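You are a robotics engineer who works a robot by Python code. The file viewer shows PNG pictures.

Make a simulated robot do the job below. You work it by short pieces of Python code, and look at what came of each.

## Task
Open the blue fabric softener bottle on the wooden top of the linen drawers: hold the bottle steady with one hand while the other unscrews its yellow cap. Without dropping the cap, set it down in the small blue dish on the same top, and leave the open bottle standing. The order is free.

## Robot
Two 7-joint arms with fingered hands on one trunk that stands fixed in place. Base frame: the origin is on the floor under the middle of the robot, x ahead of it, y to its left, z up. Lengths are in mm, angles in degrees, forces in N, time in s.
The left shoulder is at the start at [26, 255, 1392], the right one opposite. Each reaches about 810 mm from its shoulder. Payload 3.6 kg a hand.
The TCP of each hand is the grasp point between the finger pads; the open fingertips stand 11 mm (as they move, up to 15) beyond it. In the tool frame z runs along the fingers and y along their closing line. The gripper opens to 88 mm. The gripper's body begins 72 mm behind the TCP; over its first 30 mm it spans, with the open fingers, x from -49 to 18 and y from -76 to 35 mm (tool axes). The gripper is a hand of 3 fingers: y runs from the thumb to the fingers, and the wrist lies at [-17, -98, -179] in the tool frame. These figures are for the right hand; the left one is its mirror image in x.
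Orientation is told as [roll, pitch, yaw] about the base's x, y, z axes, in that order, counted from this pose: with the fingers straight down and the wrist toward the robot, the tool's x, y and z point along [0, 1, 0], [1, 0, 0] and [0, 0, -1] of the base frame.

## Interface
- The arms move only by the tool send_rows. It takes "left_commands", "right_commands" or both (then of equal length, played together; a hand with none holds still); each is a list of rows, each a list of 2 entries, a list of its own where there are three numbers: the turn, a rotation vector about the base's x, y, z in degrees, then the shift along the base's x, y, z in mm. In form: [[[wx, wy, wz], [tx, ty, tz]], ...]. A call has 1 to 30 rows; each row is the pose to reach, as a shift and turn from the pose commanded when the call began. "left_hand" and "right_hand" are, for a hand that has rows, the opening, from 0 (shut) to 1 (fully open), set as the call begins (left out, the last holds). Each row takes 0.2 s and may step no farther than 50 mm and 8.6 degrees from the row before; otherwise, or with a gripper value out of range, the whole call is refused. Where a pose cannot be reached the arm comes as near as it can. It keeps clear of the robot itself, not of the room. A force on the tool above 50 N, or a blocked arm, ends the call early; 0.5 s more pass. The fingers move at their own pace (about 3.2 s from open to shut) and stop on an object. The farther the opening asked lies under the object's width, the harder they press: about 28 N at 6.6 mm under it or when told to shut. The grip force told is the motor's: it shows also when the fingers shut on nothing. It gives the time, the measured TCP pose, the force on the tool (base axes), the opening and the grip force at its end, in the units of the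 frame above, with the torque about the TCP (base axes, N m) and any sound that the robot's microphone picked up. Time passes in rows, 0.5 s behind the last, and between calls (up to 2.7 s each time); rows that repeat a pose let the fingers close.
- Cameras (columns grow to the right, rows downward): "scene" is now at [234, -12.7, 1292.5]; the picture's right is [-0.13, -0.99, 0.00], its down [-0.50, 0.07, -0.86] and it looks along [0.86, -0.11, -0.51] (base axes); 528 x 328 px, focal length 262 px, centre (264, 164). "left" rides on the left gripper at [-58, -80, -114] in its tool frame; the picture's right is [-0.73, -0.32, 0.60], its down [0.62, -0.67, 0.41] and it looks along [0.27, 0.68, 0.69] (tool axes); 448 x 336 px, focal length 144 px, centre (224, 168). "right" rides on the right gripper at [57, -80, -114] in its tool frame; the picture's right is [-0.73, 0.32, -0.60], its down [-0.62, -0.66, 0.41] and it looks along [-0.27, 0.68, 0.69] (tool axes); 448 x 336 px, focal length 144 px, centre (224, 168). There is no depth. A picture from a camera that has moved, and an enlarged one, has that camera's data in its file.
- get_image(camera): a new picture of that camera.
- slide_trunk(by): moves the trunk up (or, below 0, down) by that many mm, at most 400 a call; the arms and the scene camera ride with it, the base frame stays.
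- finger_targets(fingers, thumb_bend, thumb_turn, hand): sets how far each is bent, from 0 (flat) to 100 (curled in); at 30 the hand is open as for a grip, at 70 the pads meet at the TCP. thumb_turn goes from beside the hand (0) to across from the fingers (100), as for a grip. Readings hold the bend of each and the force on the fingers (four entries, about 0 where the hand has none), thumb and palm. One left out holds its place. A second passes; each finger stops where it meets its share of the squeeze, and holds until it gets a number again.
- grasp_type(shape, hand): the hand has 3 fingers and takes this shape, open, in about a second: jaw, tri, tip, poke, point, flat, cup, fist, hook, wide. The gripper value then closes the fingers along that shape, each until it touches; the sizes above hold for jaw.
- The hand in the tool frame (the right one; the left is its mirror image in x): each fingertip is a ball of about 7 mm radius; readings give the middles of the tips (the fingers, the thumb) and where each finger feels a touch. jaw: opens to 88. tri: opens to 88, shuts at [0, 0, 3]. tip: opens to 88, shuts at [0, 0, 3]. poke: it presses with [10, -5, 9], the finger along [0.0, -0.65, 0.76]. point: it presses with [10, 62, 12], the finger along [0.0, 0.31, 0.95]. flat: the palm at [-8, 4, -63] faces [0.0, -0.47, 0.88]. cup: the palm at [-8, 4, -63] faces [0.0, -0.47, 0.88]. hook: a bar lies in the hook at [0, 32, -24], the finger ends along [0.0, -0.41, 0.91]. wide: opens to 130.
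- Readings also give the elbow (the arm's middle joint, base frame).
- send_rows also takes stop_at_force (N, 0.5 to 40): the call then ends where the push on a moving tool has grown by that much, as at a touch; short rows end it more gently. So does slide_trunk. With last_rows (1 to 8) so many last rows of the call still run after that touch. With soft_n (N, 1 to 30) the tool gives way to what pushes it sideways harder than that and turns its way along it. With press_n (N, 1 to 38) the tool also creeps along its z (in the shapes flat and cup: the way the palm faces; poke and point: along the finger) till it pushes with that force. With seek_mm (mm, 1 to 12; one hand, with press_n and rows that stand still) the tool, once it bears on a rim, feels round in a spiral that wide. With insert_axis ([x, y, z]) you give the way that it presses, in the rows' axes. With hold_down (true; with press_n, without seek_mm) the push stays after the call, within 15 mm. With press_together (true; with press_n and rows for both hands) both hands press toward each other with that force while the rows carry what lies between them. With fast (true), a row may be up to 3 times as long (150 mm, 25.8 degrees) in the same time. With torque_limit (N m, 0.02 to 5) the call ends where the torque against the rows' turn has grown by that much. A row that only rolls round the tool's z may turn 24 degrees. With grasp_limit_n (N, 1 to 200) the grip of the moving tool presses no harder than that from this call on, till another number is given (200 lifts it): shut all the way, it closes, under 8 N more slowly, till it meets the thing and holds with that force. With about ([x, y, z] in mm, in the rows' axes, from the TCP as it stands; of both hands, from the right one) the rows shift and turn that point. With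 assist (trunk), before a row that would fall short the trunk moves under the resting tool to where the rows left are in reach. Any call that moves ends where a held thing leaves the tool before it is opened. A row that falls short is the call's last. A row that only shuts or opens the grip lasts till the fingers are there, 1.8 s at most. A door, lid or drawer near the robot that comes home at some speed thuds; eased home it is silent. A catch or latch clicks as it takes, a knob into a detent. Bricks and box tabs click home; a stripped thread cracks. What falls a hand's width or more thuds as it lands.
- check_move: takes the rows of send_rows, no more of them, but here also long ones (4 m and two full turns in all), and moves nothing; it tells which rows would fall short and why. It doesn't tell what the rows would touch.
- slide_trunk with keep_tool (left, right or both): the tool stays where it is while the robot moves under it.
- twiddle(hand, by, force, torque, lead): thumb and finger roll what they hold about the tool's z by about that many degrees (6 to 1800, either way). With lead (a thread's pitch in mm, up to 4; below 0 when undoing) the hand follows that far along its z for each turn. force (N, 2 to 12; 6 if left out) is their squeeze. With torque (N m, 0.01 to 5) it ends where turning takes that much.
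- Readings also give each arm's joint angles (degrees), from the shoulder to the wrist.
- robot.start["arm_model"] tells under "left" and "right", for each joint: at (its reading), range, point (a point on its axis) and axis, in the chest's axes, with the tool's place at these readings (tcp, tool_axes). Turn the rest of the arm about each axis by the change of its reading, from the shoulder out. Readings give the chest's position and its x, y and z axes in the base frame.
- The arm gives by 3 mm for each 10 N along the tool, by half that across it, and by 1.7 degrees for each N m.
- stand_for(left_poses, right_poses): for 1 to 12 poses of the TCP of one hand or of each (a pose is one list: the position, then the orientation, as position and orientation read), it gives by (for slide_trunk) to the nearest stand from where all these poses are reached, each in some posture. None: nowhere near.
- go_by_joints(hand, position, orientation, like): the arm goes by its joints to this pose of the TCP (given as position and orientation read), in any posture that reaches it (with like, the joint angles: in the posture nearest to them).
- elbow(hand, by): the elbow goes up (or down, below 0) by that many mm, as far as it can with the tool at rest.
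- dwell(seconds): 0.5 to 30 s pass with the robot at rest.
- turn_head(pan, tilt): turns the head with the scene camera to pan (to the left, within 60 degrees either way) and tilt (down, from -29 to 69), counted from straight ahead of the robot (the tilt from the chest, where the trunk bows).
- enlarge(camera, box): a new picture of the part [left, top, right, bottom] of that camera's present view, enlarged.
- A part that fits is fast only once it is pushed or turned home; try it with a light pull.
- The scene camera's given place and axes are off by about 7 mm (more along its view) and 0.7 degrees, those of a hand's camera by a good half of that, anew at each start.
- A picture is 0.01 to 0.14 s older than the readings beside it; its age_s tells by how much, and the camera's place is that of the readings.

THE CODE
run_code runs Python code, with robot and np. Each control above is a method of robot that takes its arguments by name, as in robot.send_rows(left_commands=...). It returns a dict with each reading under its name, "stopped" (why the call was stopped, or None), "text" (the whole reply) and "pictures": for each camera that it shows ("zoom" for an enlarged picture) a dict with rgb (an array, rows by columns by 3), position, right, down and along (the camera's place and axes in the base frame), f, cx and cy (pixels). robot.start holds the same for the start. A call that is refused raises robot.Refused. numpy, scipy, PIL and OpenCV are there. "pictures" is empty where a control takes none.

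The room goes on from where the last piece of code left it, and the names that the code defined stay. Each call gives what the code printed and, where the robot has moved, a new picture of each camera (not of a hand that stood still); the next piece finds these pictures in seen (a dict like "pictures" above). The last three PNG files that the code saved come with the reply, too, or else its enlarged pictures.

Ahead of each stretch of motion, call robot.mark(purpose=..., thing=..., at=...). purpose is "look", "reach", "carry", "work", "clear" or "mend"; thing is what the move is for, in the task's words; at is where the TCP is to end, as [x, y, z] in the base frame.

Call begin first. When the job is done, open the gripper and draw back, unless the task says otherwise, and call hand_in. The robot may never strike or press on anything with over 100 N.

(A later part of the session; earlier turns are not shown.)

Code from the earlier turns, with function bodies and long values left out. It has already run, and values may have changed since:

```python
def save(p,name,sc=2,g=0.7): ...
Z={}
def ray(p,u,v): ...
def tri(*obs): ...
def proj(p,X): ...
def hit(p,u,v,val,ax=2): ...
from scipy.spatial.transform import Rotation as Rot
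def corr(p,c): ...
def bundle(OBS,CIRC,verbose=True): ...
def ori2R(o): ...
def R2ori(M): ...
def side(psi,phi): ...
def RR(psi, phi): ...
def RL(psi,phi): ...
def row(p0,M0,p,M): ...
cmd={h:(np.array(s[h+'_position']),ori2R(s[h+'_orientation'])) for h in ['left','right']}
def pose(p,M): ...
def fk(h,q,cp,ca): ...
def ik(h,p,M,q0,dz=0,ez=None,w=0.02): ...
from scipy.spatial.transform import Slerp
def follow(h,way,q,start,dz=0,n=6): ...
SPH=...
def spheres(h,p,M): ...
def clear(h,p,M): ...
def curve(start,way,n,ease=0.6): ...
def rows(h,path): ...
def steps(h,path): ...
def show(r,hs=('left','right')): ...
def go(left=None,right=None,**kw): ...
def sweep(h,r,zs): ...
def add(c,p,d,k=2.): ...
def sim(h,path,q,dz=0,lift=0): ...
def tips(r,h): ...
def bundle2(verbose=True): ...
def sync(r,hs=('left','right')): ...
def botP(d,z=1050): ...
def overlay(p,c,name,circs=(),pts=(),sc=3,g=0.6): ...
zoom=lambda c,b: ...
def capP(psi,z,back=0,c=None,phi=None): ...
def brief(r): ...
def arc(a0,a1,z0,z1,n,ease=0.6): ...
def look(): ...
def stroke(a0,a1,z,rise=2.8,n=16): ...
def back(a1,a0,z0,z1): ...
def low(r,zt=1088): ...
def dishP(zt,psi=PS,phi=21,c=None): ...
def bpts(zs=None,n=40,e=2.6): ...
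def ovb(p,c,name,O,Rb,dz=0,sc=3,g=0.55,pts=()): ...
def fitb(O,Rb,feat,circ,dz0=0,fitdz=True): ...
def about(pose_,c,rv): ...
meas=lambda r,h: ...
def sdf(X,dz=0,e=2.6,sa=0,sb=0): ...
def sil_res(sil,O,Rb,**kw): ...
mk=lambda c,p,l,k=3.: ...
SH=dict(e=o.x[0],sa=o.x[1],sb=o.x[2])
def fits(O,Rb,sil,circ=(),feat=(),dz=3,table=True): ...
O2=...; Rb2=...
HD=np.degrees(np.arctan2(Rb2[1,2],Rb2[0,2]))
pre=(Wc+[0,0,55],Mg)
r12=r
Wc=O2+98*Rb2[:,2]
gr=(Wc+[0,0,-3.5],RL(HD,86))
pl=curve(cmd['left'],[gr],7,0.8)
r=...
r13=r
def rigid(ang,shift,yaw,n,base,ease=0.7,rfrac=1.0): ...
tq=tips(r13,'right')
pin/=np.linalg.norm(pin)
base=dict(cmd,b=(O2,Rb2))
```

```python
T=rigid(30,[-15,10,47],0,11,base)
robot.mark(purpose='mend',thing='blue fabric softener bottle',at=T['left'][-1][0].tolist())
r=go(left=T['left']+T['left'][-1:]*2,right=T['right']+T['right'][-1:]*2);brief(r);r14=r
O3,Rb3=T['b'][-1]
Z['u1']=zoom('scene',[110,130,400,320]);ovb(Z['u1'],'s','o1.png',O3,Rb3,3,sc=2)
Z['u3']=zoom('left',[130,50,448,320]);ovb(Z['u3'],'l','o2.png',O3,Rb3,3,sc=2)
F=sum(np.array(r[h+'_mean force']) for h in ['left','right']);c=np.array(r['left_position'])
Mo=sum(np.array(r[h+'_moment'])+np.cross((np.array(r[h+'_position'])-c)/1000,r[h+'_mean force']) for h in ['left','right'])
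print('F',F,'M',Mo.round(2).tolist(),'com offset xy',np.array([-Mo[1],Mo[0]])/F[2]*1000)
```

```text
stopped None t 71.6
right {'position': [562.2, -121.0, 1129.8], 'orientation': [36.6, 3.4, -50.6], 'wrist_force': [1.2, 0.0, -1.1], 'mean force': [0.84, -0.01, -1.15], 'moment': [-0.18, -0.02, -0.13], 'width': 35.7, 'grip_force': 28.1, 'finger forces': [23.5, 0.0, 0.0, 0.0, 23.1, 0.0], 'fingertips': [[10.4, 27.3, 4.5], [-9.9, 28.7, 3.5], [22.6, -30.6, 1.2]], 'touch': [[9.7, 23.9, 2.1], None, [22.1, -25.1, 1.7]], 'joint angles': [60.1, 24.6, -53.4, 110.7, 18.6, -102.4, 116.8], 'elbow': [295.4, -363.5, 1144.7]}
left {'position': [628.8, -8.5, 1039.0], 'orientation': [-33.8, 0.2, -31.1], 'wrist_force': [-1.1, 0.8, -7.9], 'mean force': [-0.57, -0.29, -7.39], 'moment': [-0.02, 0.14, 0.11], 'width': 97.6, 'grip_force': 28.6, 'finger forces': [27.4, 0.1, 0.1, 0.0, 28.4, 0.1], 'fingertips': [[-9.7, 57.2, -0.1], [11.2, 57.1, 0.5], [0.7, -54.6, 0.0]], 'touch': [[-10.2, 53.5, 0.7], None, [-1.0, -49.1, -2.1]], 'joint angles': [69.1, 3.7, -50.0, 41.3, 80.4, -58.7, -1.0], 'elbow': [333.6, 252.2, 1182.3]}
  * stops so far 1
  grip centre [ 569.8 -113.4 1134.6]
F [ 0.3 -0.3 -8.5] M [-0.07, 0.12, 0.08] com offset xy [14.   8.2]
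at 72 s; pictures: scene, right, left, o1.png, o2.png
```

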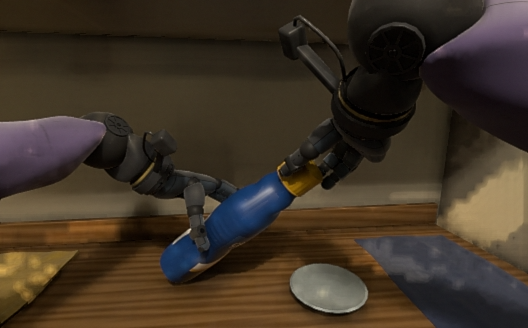

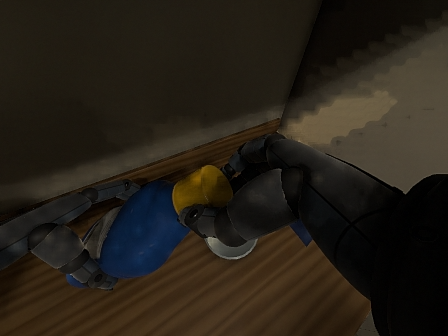

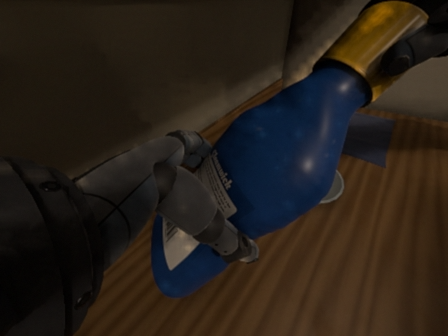

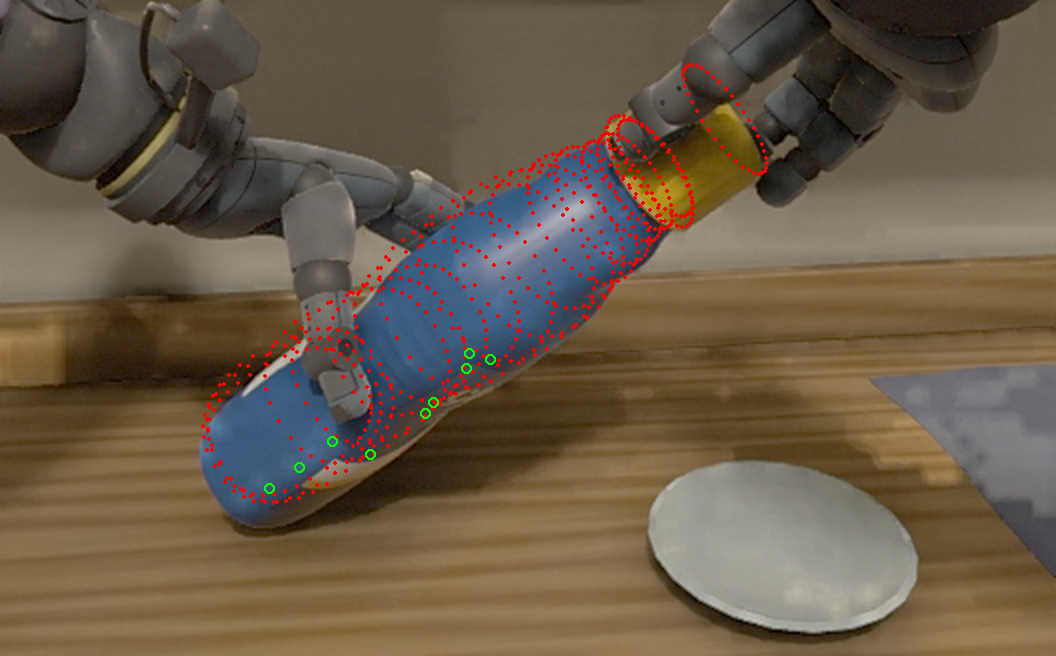

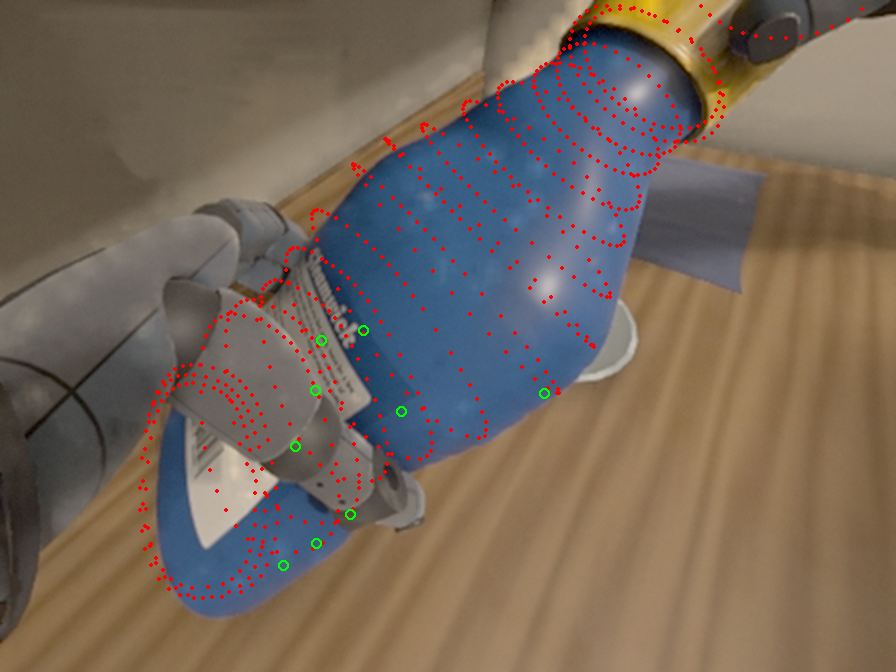

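```python
p,M=cmd['right']
wait=(p-45*M[:,2]+[0,0,-5],M)
pr=[cmd['right']]*4+curve(cmd['right'],[wait],5,0.8)
print(clear('right',*wait),robot.check_move(right_commands=rows('right',pr))['text'])
print(sim('right',pr[4:],np.array(r14['right_joint angles']))[0])
wait=(np.array([535,-150,1150.]),RR(40,38))
pr=[cmd['right']]*4+curve(cmd['right'],[wait],5,0.8)
print(steps('right',pr),sim('right',pr[4:],np.array(r14['right_joint angles']),0,4)[0])
d=[round(float((sdf((spheres('right',*x)[0]-O3+[0,0,4])@Rb3,3,**SH)-SPH[:,3]).min()),1) for x in pr];print(d)
t=robot.check_move(right_commands=rows('right',pr))['text'];print(t)
if t.startswith('every') and min(d)>4:
    robot.mark(purpose='mend',thing='yellow cap',at=wait[0].tolist())
    r=go(right=pr,right_hand=0.9);brief(r);r15=r
    Z['v1']=zoom('scene',[110,130,400,320]);ovb(Z['v1'],'s','o1.png',O3,Rb3,3,sc=2)
```

```text
[ 24.7  90.3 183.5] every row is in reach
right fingertips at the last pose, as now bent (base frame): [[568.0, -154.0, 1162.0], [555.0, -164.0, 1150.0], [537.0, -105.0, 1175.0]]
[[ 293.2 -365.6 1145.9  111.1 -102.2    0.    51.5  107.4]
 [ 292.9 -369.4 1148.4  112.6 -103.5    0.    44.1  102.1]
 [ 292.6 -373.7 1151.4  114.3 -104.9    0.    35.6   96.5]
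 [ 292.3 -377.3 1154.1  115.7 -106.1    0.    28.3   92.3]
 [ 292.2 -379.1 1155.5  116.4 -106.7    0.    24.7   90.3]]
(np.float64(12.463015414194304), np.float64(4.264777828489591)) [[ 289.9 -372.8 1145.8  112.5 -100.4    0.    54.4  114.8]
 [ 281.6 -387.8 1144.7  116.5  -98.4    0.    53.7  122.4]
 [ 271.  -404.3 1143.5  120.8  -95.9    0.    57.2  119.5]
 [ 261.5 -418.2 1143.7  124.1  -93.5    0.    63.4  119.9]
 [ 256.9 -426.2 1146.   125.7  -92.2    0.    67.6  121.1]]
[13.7, 13.7, 13.7, 13.7, 15.0, 17.7, 18.5, 23.3, 24.7]
every row is in reach
right fingertips at the last pose, as now bent (base frame): [[558.0, -165.0, 1155.0], [548.0, -173.0, 1139.0], [524.0, -117.0, 1166.0]]
stopped None t 74.7
right {'position': [532.8, -149.8, 1149.2], 'orientation': [51.8, 0.2, -50.0], 'wrist_force': [0.2, 0.2, -0.3], 'moment': [0.01, 0.03, 0.01], 'width': 80.0, 'grip_force': 0.0, 'finger forces': [0.0, 0.1, 0.0, 0.1, 0.1, 0.1], 'fingertips': [[9.9, 46.9, 4.7], [-10.5, 46.9, 4.9], [-0.7, -48.6, 1.3]], 'joint angles': [51.6, 34.9, -51.2, 126.2, 9.5, -93.9, 125.1], 'elbow': [254.6, -416.2, 1126.6]}
left {'position': [628.7, -8.7, 1039.1], 'orientation': [-33.8, -0.1, -31.3], 'wrist_force': [0.0, 0.0, -7.7], 'moment': [-0.11, 0.04, -0.02], 'width': 97.5, 'grip_force': 28.3, 'finger forces': [29.2, 0.3, 0.0, 0.0, 30.4, 0.0], 'fingertips': [[-9.7, 57.2, -0.1], [11.2, 57.1, 0.5], [0.7, -54.6, 0.0]], 'touch': [[-9.8, 53.5, 1.6], [9.5, 50.2, 0.8], [-0.8, -49.0, -2.1]], 'joint angles': [69.1, 3.6, -49.8, 41.0, 80.7, -58.6, -1.7], 'elbow': [333.6, 252.2, 1182.3]}
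  * stops so far 1
  grip centre [ 533.8 -147.8 1146.9]
at 75 s; pictures: scene, right, o1.png
```

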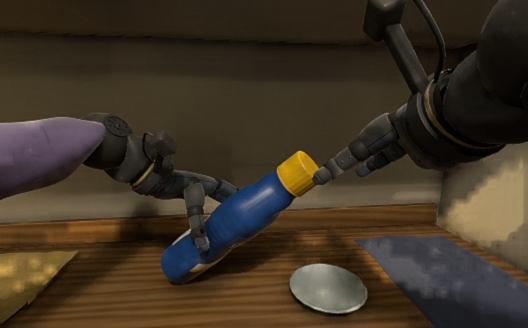

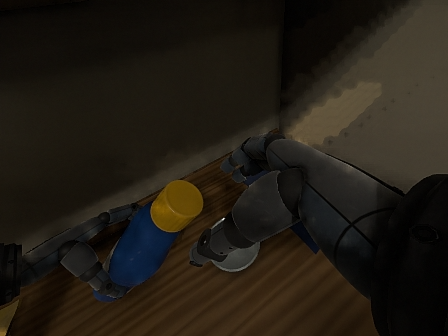

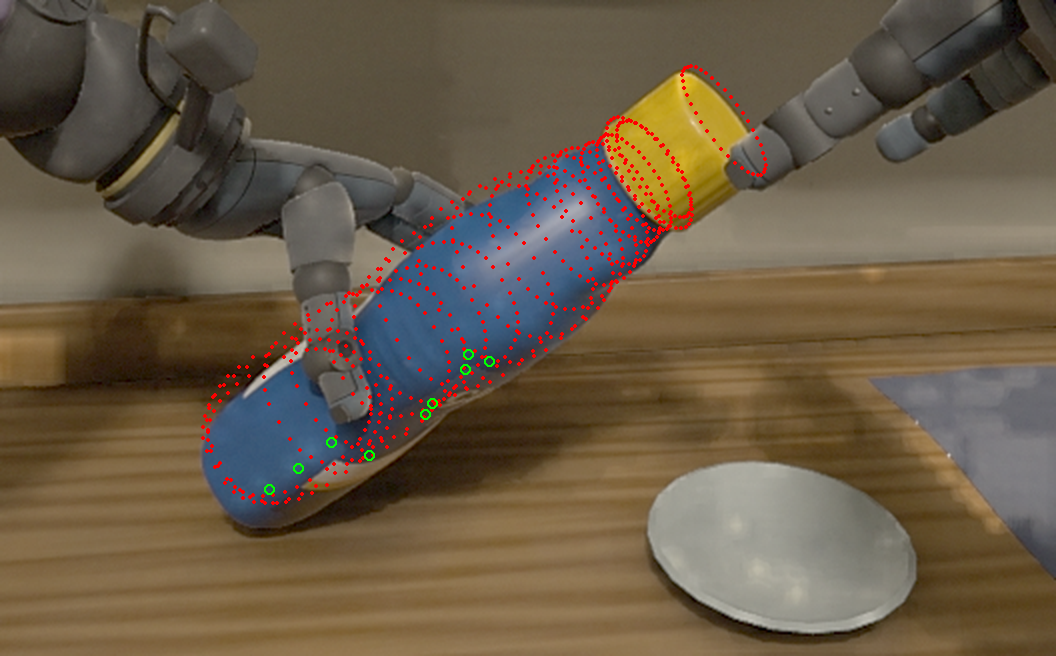

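```python
Z['v2']=zoom('right',[50,165,250,315]);save(Z['v2'],'o2.png',3,0.5)
Z['v1']=zoom('scene',[125,140,365,290]);save(Z['v1'],'o1.png',3,0.5)
Z['v3']=zoom('left',[120,0,448,310]);save(Z['v3'],'o3.png',3,0.5)
```

```text
at 75 s; pictures: o2.png, o1.png, o3.png
```

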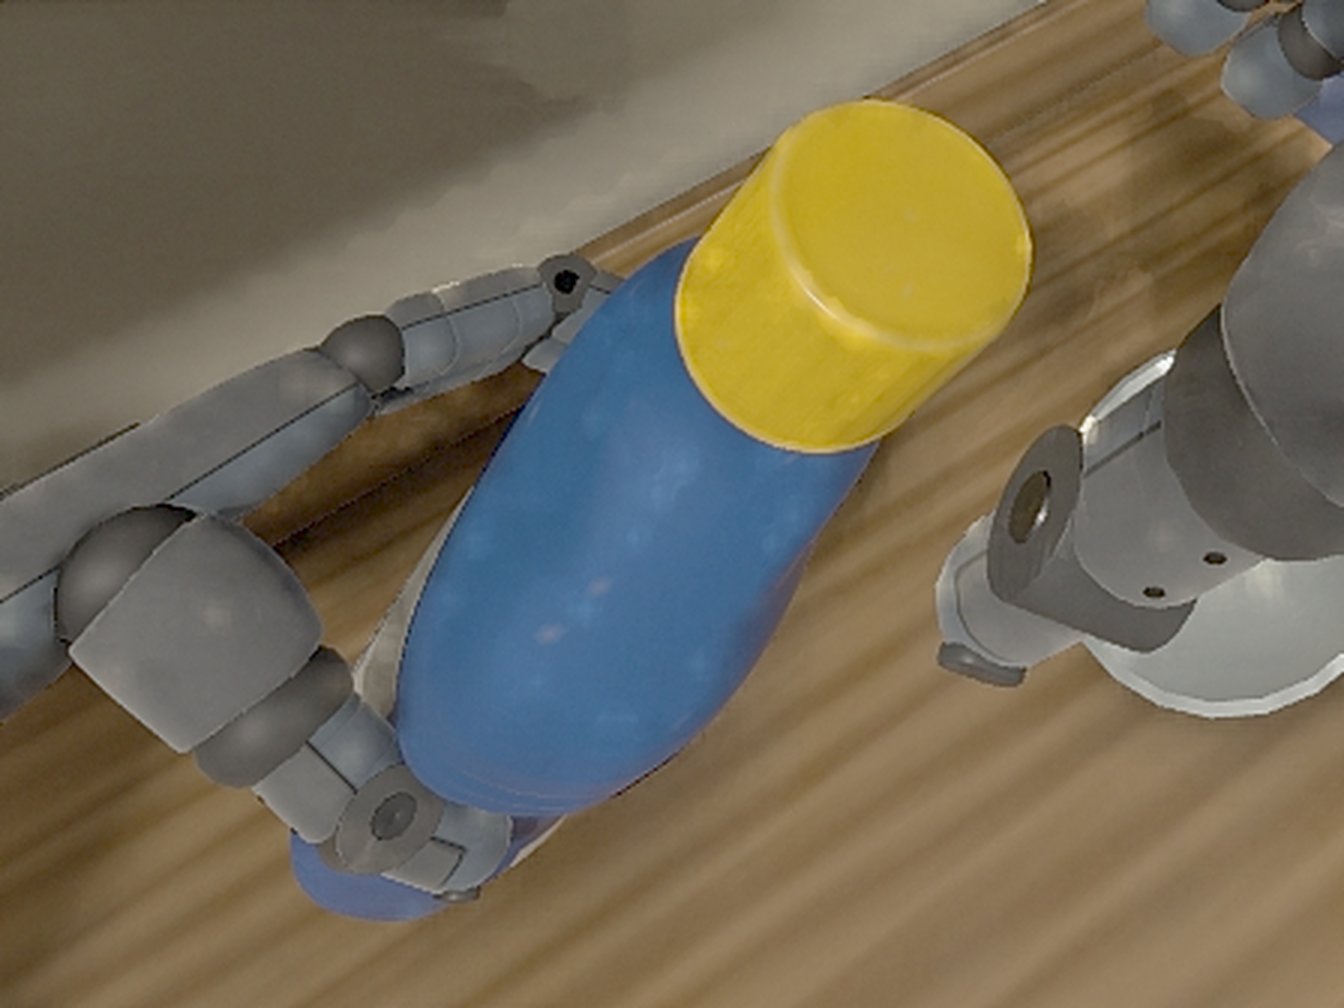

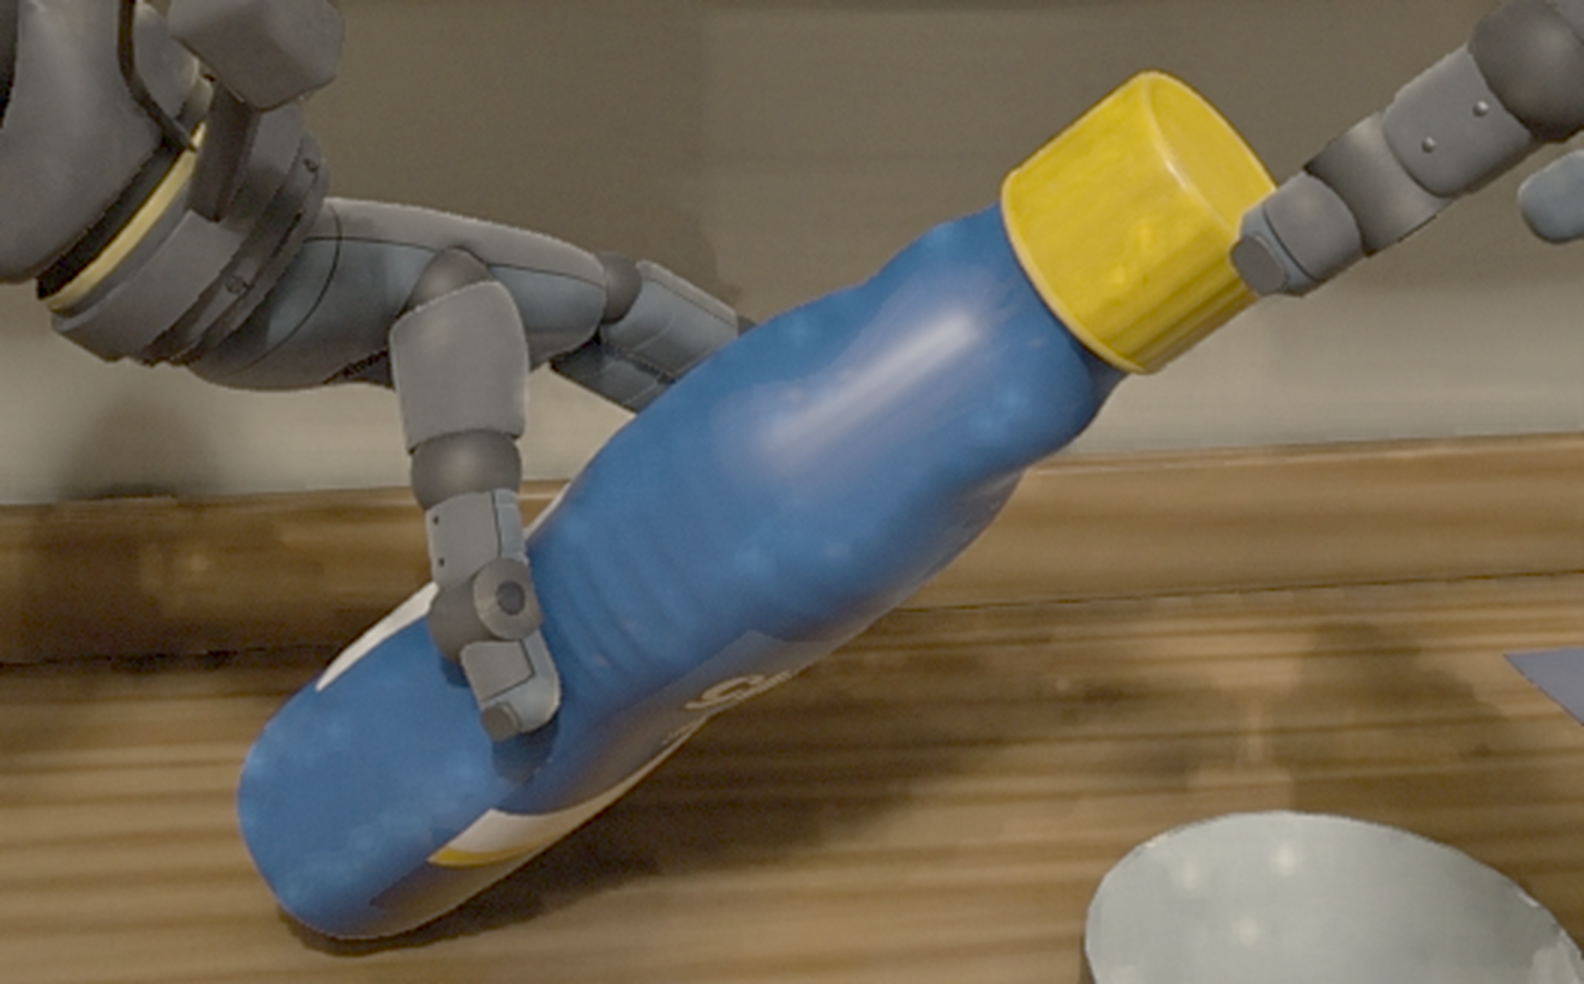

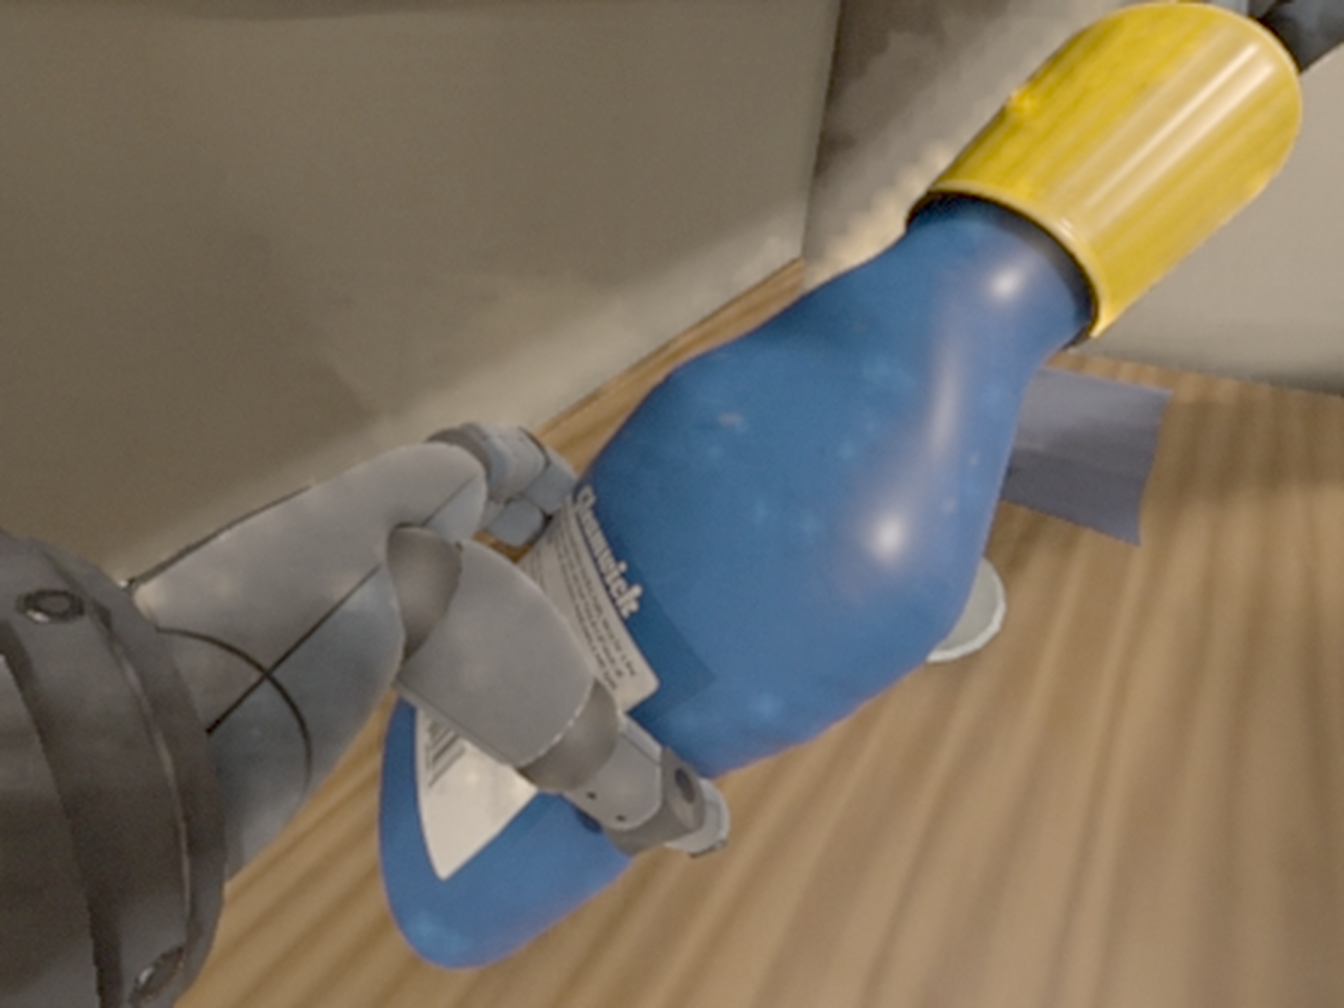

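```python
sil=mk('s',Z['v1'],[(1075,118),(935,229),(750,330),(610,440),(400,604),(280,712),(237,800),(280,900),(350,937),(480,888),(620,798),(850,641),(980,535),(1080,437),(1200,335)])+\
 mk('r',Z['v2'],[(730,200),(620,288),(500,445),(293,860),(380,920),(650,775),(780,620),(850,492),(940,385)])+\
 mk('l',Z['v3'],[(980,130),(800,298),(660,385),(590,462),(380,790),(440,965),(560,915),(850,714),(960,610),(1005,475),(1180,255)])
circ=[('r',Z['v2'],u/3,v/3,24.8,226.8) for u,v in [(675,310),(720,410),(820,453)]]+[('r',Z['v2'],u/3,v/3,23.7,262.6) for u,v in [(865,99),(970,140),(1032,255)]]+[('s',Z['v1'],u/3,v/3,24.8,226.8) for u,v in [(1001,205),(1045,300),(1125,369)]]+[('s',Z['v1'],u/3,v/3,23.7,262.6) for u,v in [(1155,70),(1225,120)]]
feat=[('s',Z['v1'],u/3,v/3,n) for u,v,n in [(751,629,'labTL'),(491,810,'stripeT'),(427,860,'stripeB'),(368,903,'labBL')]]
O4,Rb4=fits(O3,Rb3,sil,circ,feat,table=False)
print('lowest',(bpts(e=2.3)@Rb4.T+O4)[:,2].min())
pL,ML=meas(r15,'left')
hb=((pL-O4)@Rb4,Rb4.T@ML);print('hand in bottle',hb[0],hb[1].round(3).tolist())
def handfor(O,Rb): return np.array(O)+Rb@hb[0],Rb@hb[1]
Rz=lambda a:Rot.from_euler('z',a,degrees=True).as_matrix()
for yaw in [80,70,60]:
    h_=handfor([590,3,953.6],Rz(yaw));print(yaw,h_[0],R2ori(h_[1]),robot.check_move(left_commands=[row(*cmd['left'],*h_)])['text'][:150])
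```

```text
res [ 0.4  0.1 -2.6 -1.9 -1.1 -1.1  1.   0.7  1.6 -1.4 -0.2 -0.5 -1.3  1.6
 -0.1  0.1 -1.  -1.4  1.5 -0.4 -0.  -2.  -0.5  0.3  0.7  1.6 -0.4  0.
 -0.3  0.8 -1.9 -1.3  1.1  3.3 -1.5 -0.4 -0.2 -0.6  0.1 -0.6  0.9 -0.
  1.2  0.  -0.1 -0.6  1.1  1.5  0.4  0.5 -0.   0.1  0.5 -0. ]
O [663.5  56.4 974.6] [[0.381, 0.534, 0.755], [-0.847, 0.529, 0.053], [-0.371, -0.66, 0.653]]
lowest 951.3530107863746
hand in bottle [ 0.7 -1.5 98. ] [[0.123, 0.049, -0.991], [-0.021, -0.998, -0.052], [-0.992, 0.027, -0.122]]
80 [ 591.6    3.4 1051.6] [-83.   -1.5  -7.2] every row is in reach
left fingertips at the last pose, as now bent (base frame): [[647.0, -4.0, 1063.0], [648.0, -1.0, 1043.0], [537.0, 11.0, 1050.0]
70 [ 591.7    3.1 1051.6] [-83.   -1.5 -17.2] every row is in reach
left fingertips at the last pose, as now bent (base frame): [[645.0, -14.0, 1063.0], [646.0, -11.0, 1043.0], [539.0, 20.0, 1050.
60 [ 591.7    2.8 1051.6] [-83.   -1.5 -27.2] every row is in reach
left fingertips at the last pose, as now bent (base frame): [[641.0, -23.0, 1063.0], [643.0, -21.0, 1043.0], [543.0, 28.0, 1050.
at 75 s; pictures: scene
```

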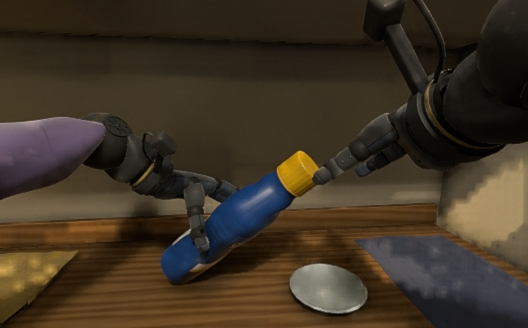

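```python
sync(r15)
YB=72;BN=np.array([596.,0])
fin=handfor([*BN,953.6+8],Rz(YB))
Rm=Slerp([0,1],Rot.from_matrix([cmd['left'][1],fin[1]]))
pl=curve(cmd['left'],[(np.array([618,-6,1057.]),Rm(0.3).as_matrix()),fin],13,0.85)
print(steps('left',pl))
def botfrom(p,M):
    Rb=M@hb[1].T;return p-Rb@hb[0],Rb
print([round(float((bpts(e=2.3)@botfrom(*x)[1].T+botfrom(*x)[0])[:,2].min()),1) for x in pl])
print([round(float((sdf((spheres('right',*cmd['right'])[0]-botfrom(*x)[0])@botfrom(*x)[1],3,**SH)-SPH[:,3]).min()),1) for x in pl])
print(sim('left',pl,np.array(r15['left_joint angles']))[0][::3])
t=robot.check_move(left_commands=rows('left',pl))['text'];print(t)
if t.startswith('every'):
    robot.mark(purpose='mend',thing='blue fabric softener bottle',at=fin[0].tolist())
    r=go(left=pl);brief(r);r16=r;print(fin[0])
    O5,Rb5=botfrom(*meas(r,'left'))
    Z['w1']=zoom('scene',[100,90,400,320]);ovb(Z['w1'],'s','o1.png',O5,Rb5,3,sc=3)
    Z['w2']=zoom('right',[30,110,230,300]);ovb(Z['w2'],'r','o2.png',O5,Rb5,3,sc=3)
```

```text
(np.float64(6.044684040955163), np.float64(5.624855195131233))
[952.3, 954.4, 957.3, 959.6, 958.8, 957.3, 956.6, 956.6, 957.3, 958.5, 959.8, 961.0, 961.6]
[30.9, 28.8, 40.4, 49.2, 58.4, 68.2, 78.0, 87.3, 95.4, 99.5, 101.3, 102.4, 103.0]
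[[ 331.   253.8 1178.3   41.3  -58.5    0.   130.7  292.5]
 [ 322.   272.3 1158.    47.4  -57.4    0.   142.   300.7]
 [ 301.9  284.1 1122.8   52.1  -54.2    0.   160.3  329.7]
 [ 279.3  283.3 1091.4   54.8  -51.3    0.   183.2  358.9]
 [ 267.2  278.8 1076.9   55.6  -50.1    0.   196.7  373.5]]
every row is in reach
left fingertips at the last pose, as now bent (base frame): [[652.0, -16.0, 1073.0], [654.0, -14.0, 1053.0], [546.0, 14.0, 1060.0]]
stopped None t 78.5
right {'position': [534.4, -149.0, 1149.9], 'orientation': [51.8, 0.2, -50.0], 'wrist_force': [1.3, 0.8, 0.3], 'moment': [0.0, 0.0, -0.02], 'width': 80.0, 'grip_force': 0.1, 'finger forces': [0.1, 0.0, 0.0, 0.0, 0.1, 0.0], 'fingertips': [[9.9, 46.9, 4.7], [-10.5, 46.9, 4.9], [-0.7, -48.6, 1.3]], 'joint angles': [51.7, 34.9, -51.1, 126.0, 9.7, -93.8, 125.1], 'elbow': [255.3, -417.6, 1124.9]}
left {'position': [597.4, 0.6, 1061.6], 'orientation': [-82.9, -1.6, -15.1], 'wrist_force': [-0.3, -0.3, -7.9], 'moment': [-0.01, 0.01, -0.01], 'width': 97.0, 'grip_force': 28.1, 'finger forces': [29.5, 0.6, 0.1, 0.1, 31.4, 0.1], 'fingertips': [[-9.7, 57.2, -0.1], [11.2, 57.1, 0.5], [1.1, -54.0, -1.0]], 'touch': [[-10.7, 53.3, 1.0], [10.0, 51.0, 1.4], [0.1, -48.9, -3.1]], 'joint angles': [45.6, 7.4, -28.4, 56.3, 105.2, -49.6, 2.5], 'elbow': [272.1, 281.6, 1076.3]}
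  * stops so far 1
  grip centre [ 535.4 -147.  1147.6]
[ 597.7    0.2 1059.6]
at 79 s; pictures: scene, left, o1.png, o2.png
```

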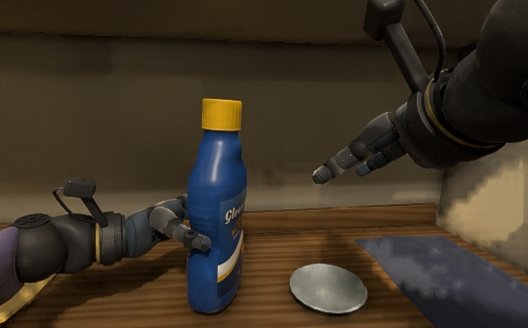

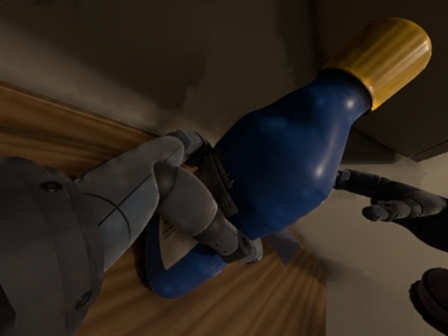

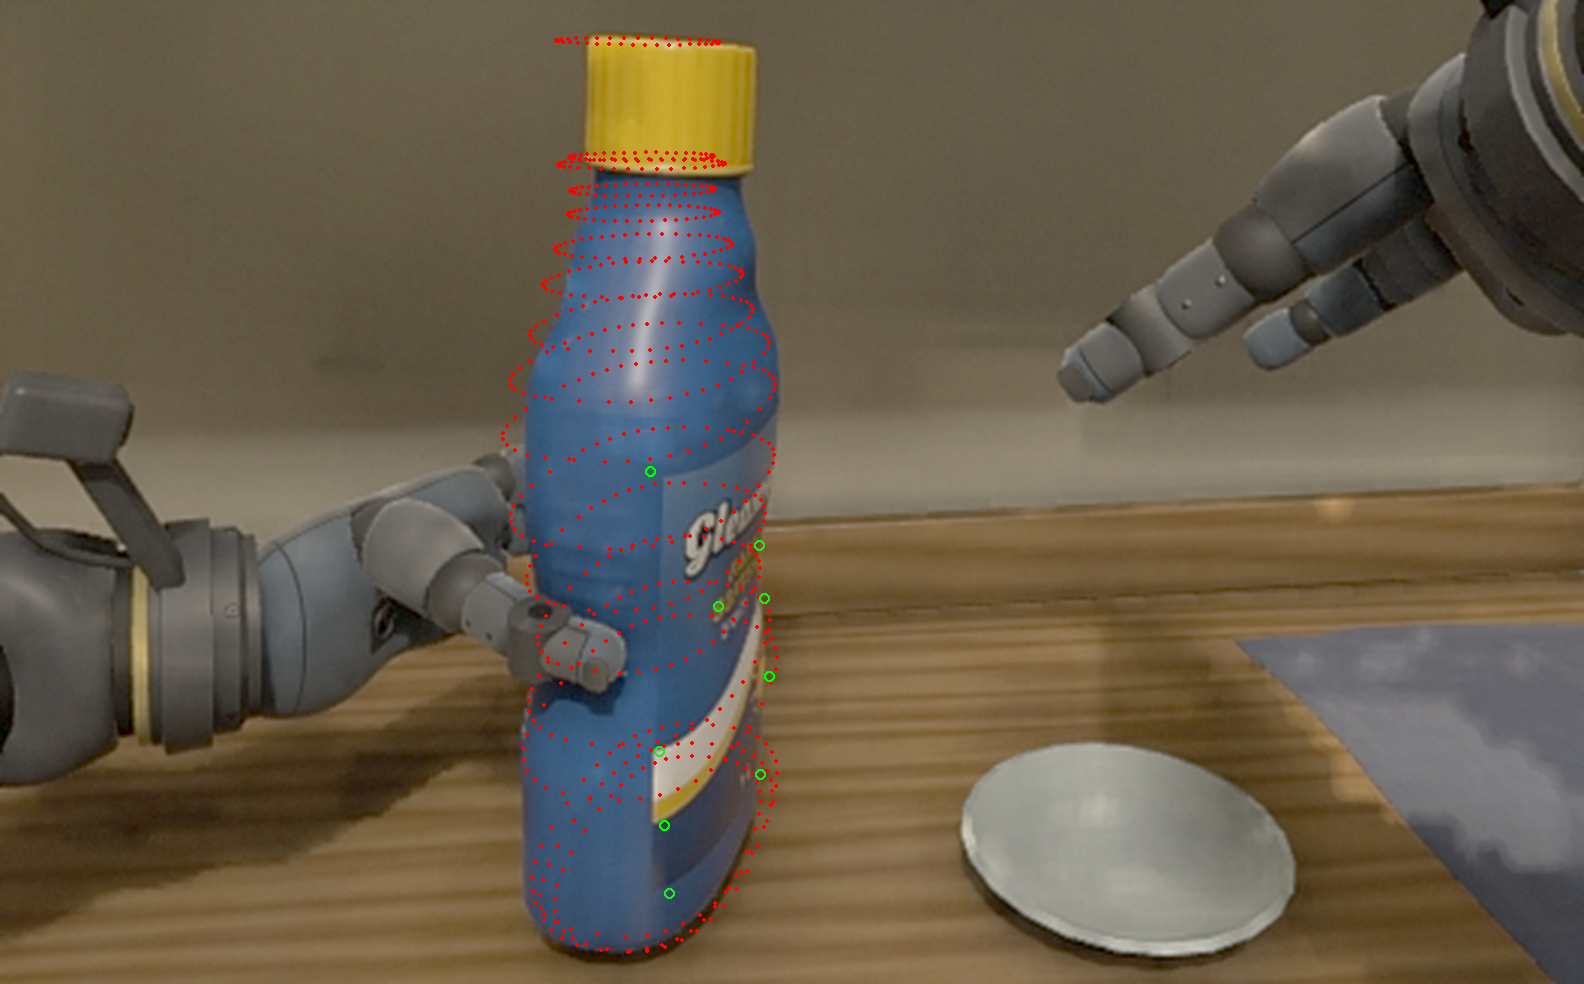

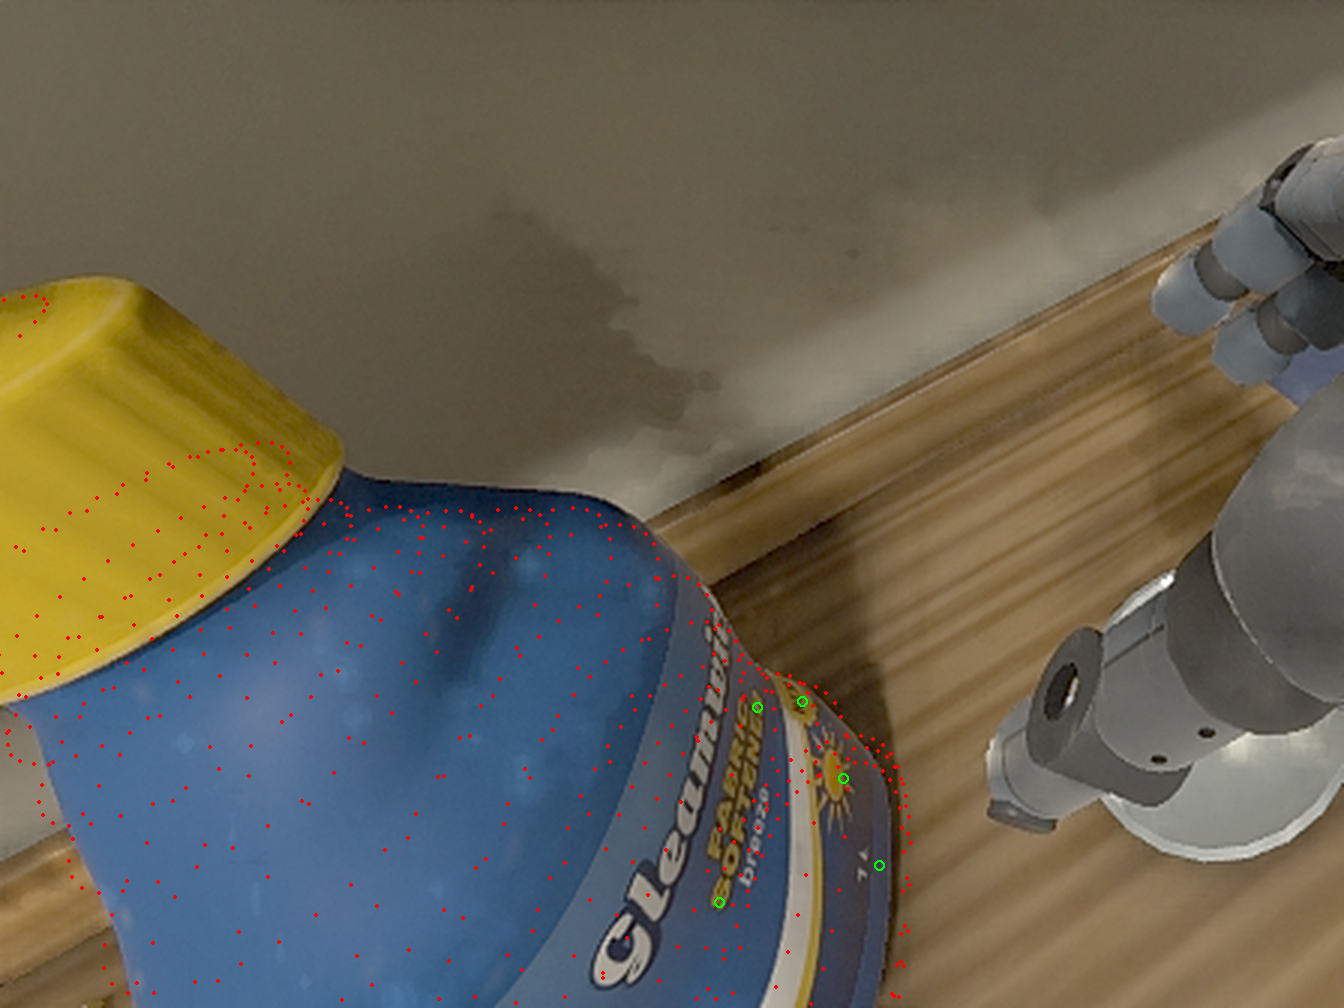

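```python
sil=mk('s',Z['w1'],[(586,100),(755,110),(568,270),(755,260),(526,420),(779,390),(523,800),(525,900),(620,951),(700,920),(750,835)])+\
 mk('r',Z['w2'],[(230,358),(450,483),(600,495),(700,585),(860,745),(890,850),(885,950),(60,810),(110,945)])
circ=[('r',Z['w2'],u/3,v/3,24.8,226.8) for u,v in [(343,460),(280,552),(160,638),(30,695)]]+[('r',Z['w2'],60/3,280/3,23.7,262.6),('s',Z['w1'],670/3,176/3,24.8,226.8)]
feat=[('s',Z['w1'],u/3,v/3,n) for u,v,n in [(664,478,'labTL'),(654,749,'stripeT'),(653,824,'stripeB')]]+[('r',Z['w2'],u/3,v/3,n) for u,v,n in [(834,777,'sun'),(863,865,'1L'),(721,897,'S')]]
O5,Rb5=fits(O5,Rb5,sil,circ,feat,table=False)
pL,ML=meas(r16,'left');hb=((pL-O5)@Rb5,Rb5.T@ML);print(hb[0])
YB=np.degrees(np.arctan2(Rb5[1,0],Rb5[0,0]))
fin=handfor([*BN,953.6+4],Rz(YB));print(YB,fin[0],R2ori(fin[1]))
```

```text
res [ 0.3  0.4 -0.3 -0.3 -1.2 -1.  -0.8  1.2  2.2  4.1  2.8  0.1  3.7  3.
  0.1  0.2 -0.7 -0.2  2.3  2.6  0.  -0.5 -0.1  0.3  0.3 -0.4  0.2  0.1
  0.9 -0.   0.4  0.1  0.  -0.4 -0.1  0.6 -0.2 -1.4]
O [600.3   6.9 964.6] [[0.3, 0.951, 0.071], [-0.953, 0.302, -0.012], [-0.033, -0.064, 0.997]]
[ 0.  -0.3 97.2]
72.47921795162937 [ 596.3   -0.1 1054.8] [-86.9  -0.7 -15. ]
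at 79 s; pictures: none, as the robot has not moved
```

```python
sync(r16,['left'])
pl=curve(cmd['left'],[fin],3,0.3)+[(fin[0]-[0,0,d],fin[1]) for d in [1.5,3,4,5,6,7,8,9]]
robot.mark(purpose='mend',thing='blue fabric softener bottle',at=(fin[0]-[0,0,5]).tolist())
r=go(left=pl,stop_at_force=7);brief(r);r17=r
O6,Rb6=np.r_[BN,953.6],Rz(YB)
Z['x1']=zoom('scene',[100,90,400,320]);ovb(Z['x1'],'s','o1.png',O6,Rb6,3,sc=3)
Z['x2']=zoom('right',[0,140,220,305]);ovb(Z['x2'],'r','o2.png',O6,Rb6,3,sc=3)
Z['x3']=zoom('scene',[170,90,270,170]);ovb(Z['x3'],'s','o3.png',O6,Rb6,3,sc=2)
```

```text
stopped stopped in row 10 (left hand): the force on the tool changed by as much as was asked; the commanded pose now lies on the row's line, as far along as the tool got t 81.1
right {'position': [534.3, -148.9, 1149.8], 'orientation': [51.8, 0.2, -50.0], 'wrist_force': [0.1, -0.5, 0.6], 'moment': [0.03, 0.0, 0.01], 'width': 80.0, 'grip_force': 0.0, 'finger forces': [0.0, 0.1, 0.0, 0.0, 0.0, 0.0], 'fingertips': [[9.9, 46.9, 4.7], [-10.5, 46.9, 4.9], [-0.7, -48.6, 1.3]], 'joint angles': [51.7, 34.9, -51.1, 125.9, 9.7, -93.8, 125.0], 'elbow': [250.3, -413.0, 1128.6]}
left {'position': [596.5, -2.0, 1050.7], 'orientation': [-86.7, -1.1, -15.1], 'wrist_force': [0.1, 0.3, -5.0], 'moment': [-0.02, -0.11, -0.01], 'width': 96.1, 'grip_force': 27.9, 'finger forces': [29.4, 0.6, 0.1, 0.0, 31.9, 0.0], 'fingertips': [[-9.2, 57.0, 0.6], [9.7, 57.1, 0.1], [-1.4, -55.1, -1.0]], 'touch': [[-10.4, 52.6, 1.0], [9.7, 49.6, 2.1], [-2.5, -49.4, -3.1]], 'joint angles': [44.7, 5.1, -25.6, 51.8, 108.3, -51.6, -1.9], 'elbow': [267.7, 268.3, 1072.6]}
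  * stops so far 1
  * stopped in row 10 (left hand) the force on the tool changed by as much as was asked; the commanded pose now lies on the row's line, as far along as the tool got
  grip centre [ 535.3 -146.9 1147.5]
at 81 s; pictures: scene, left, o1.png, o2.png, o3.png
```

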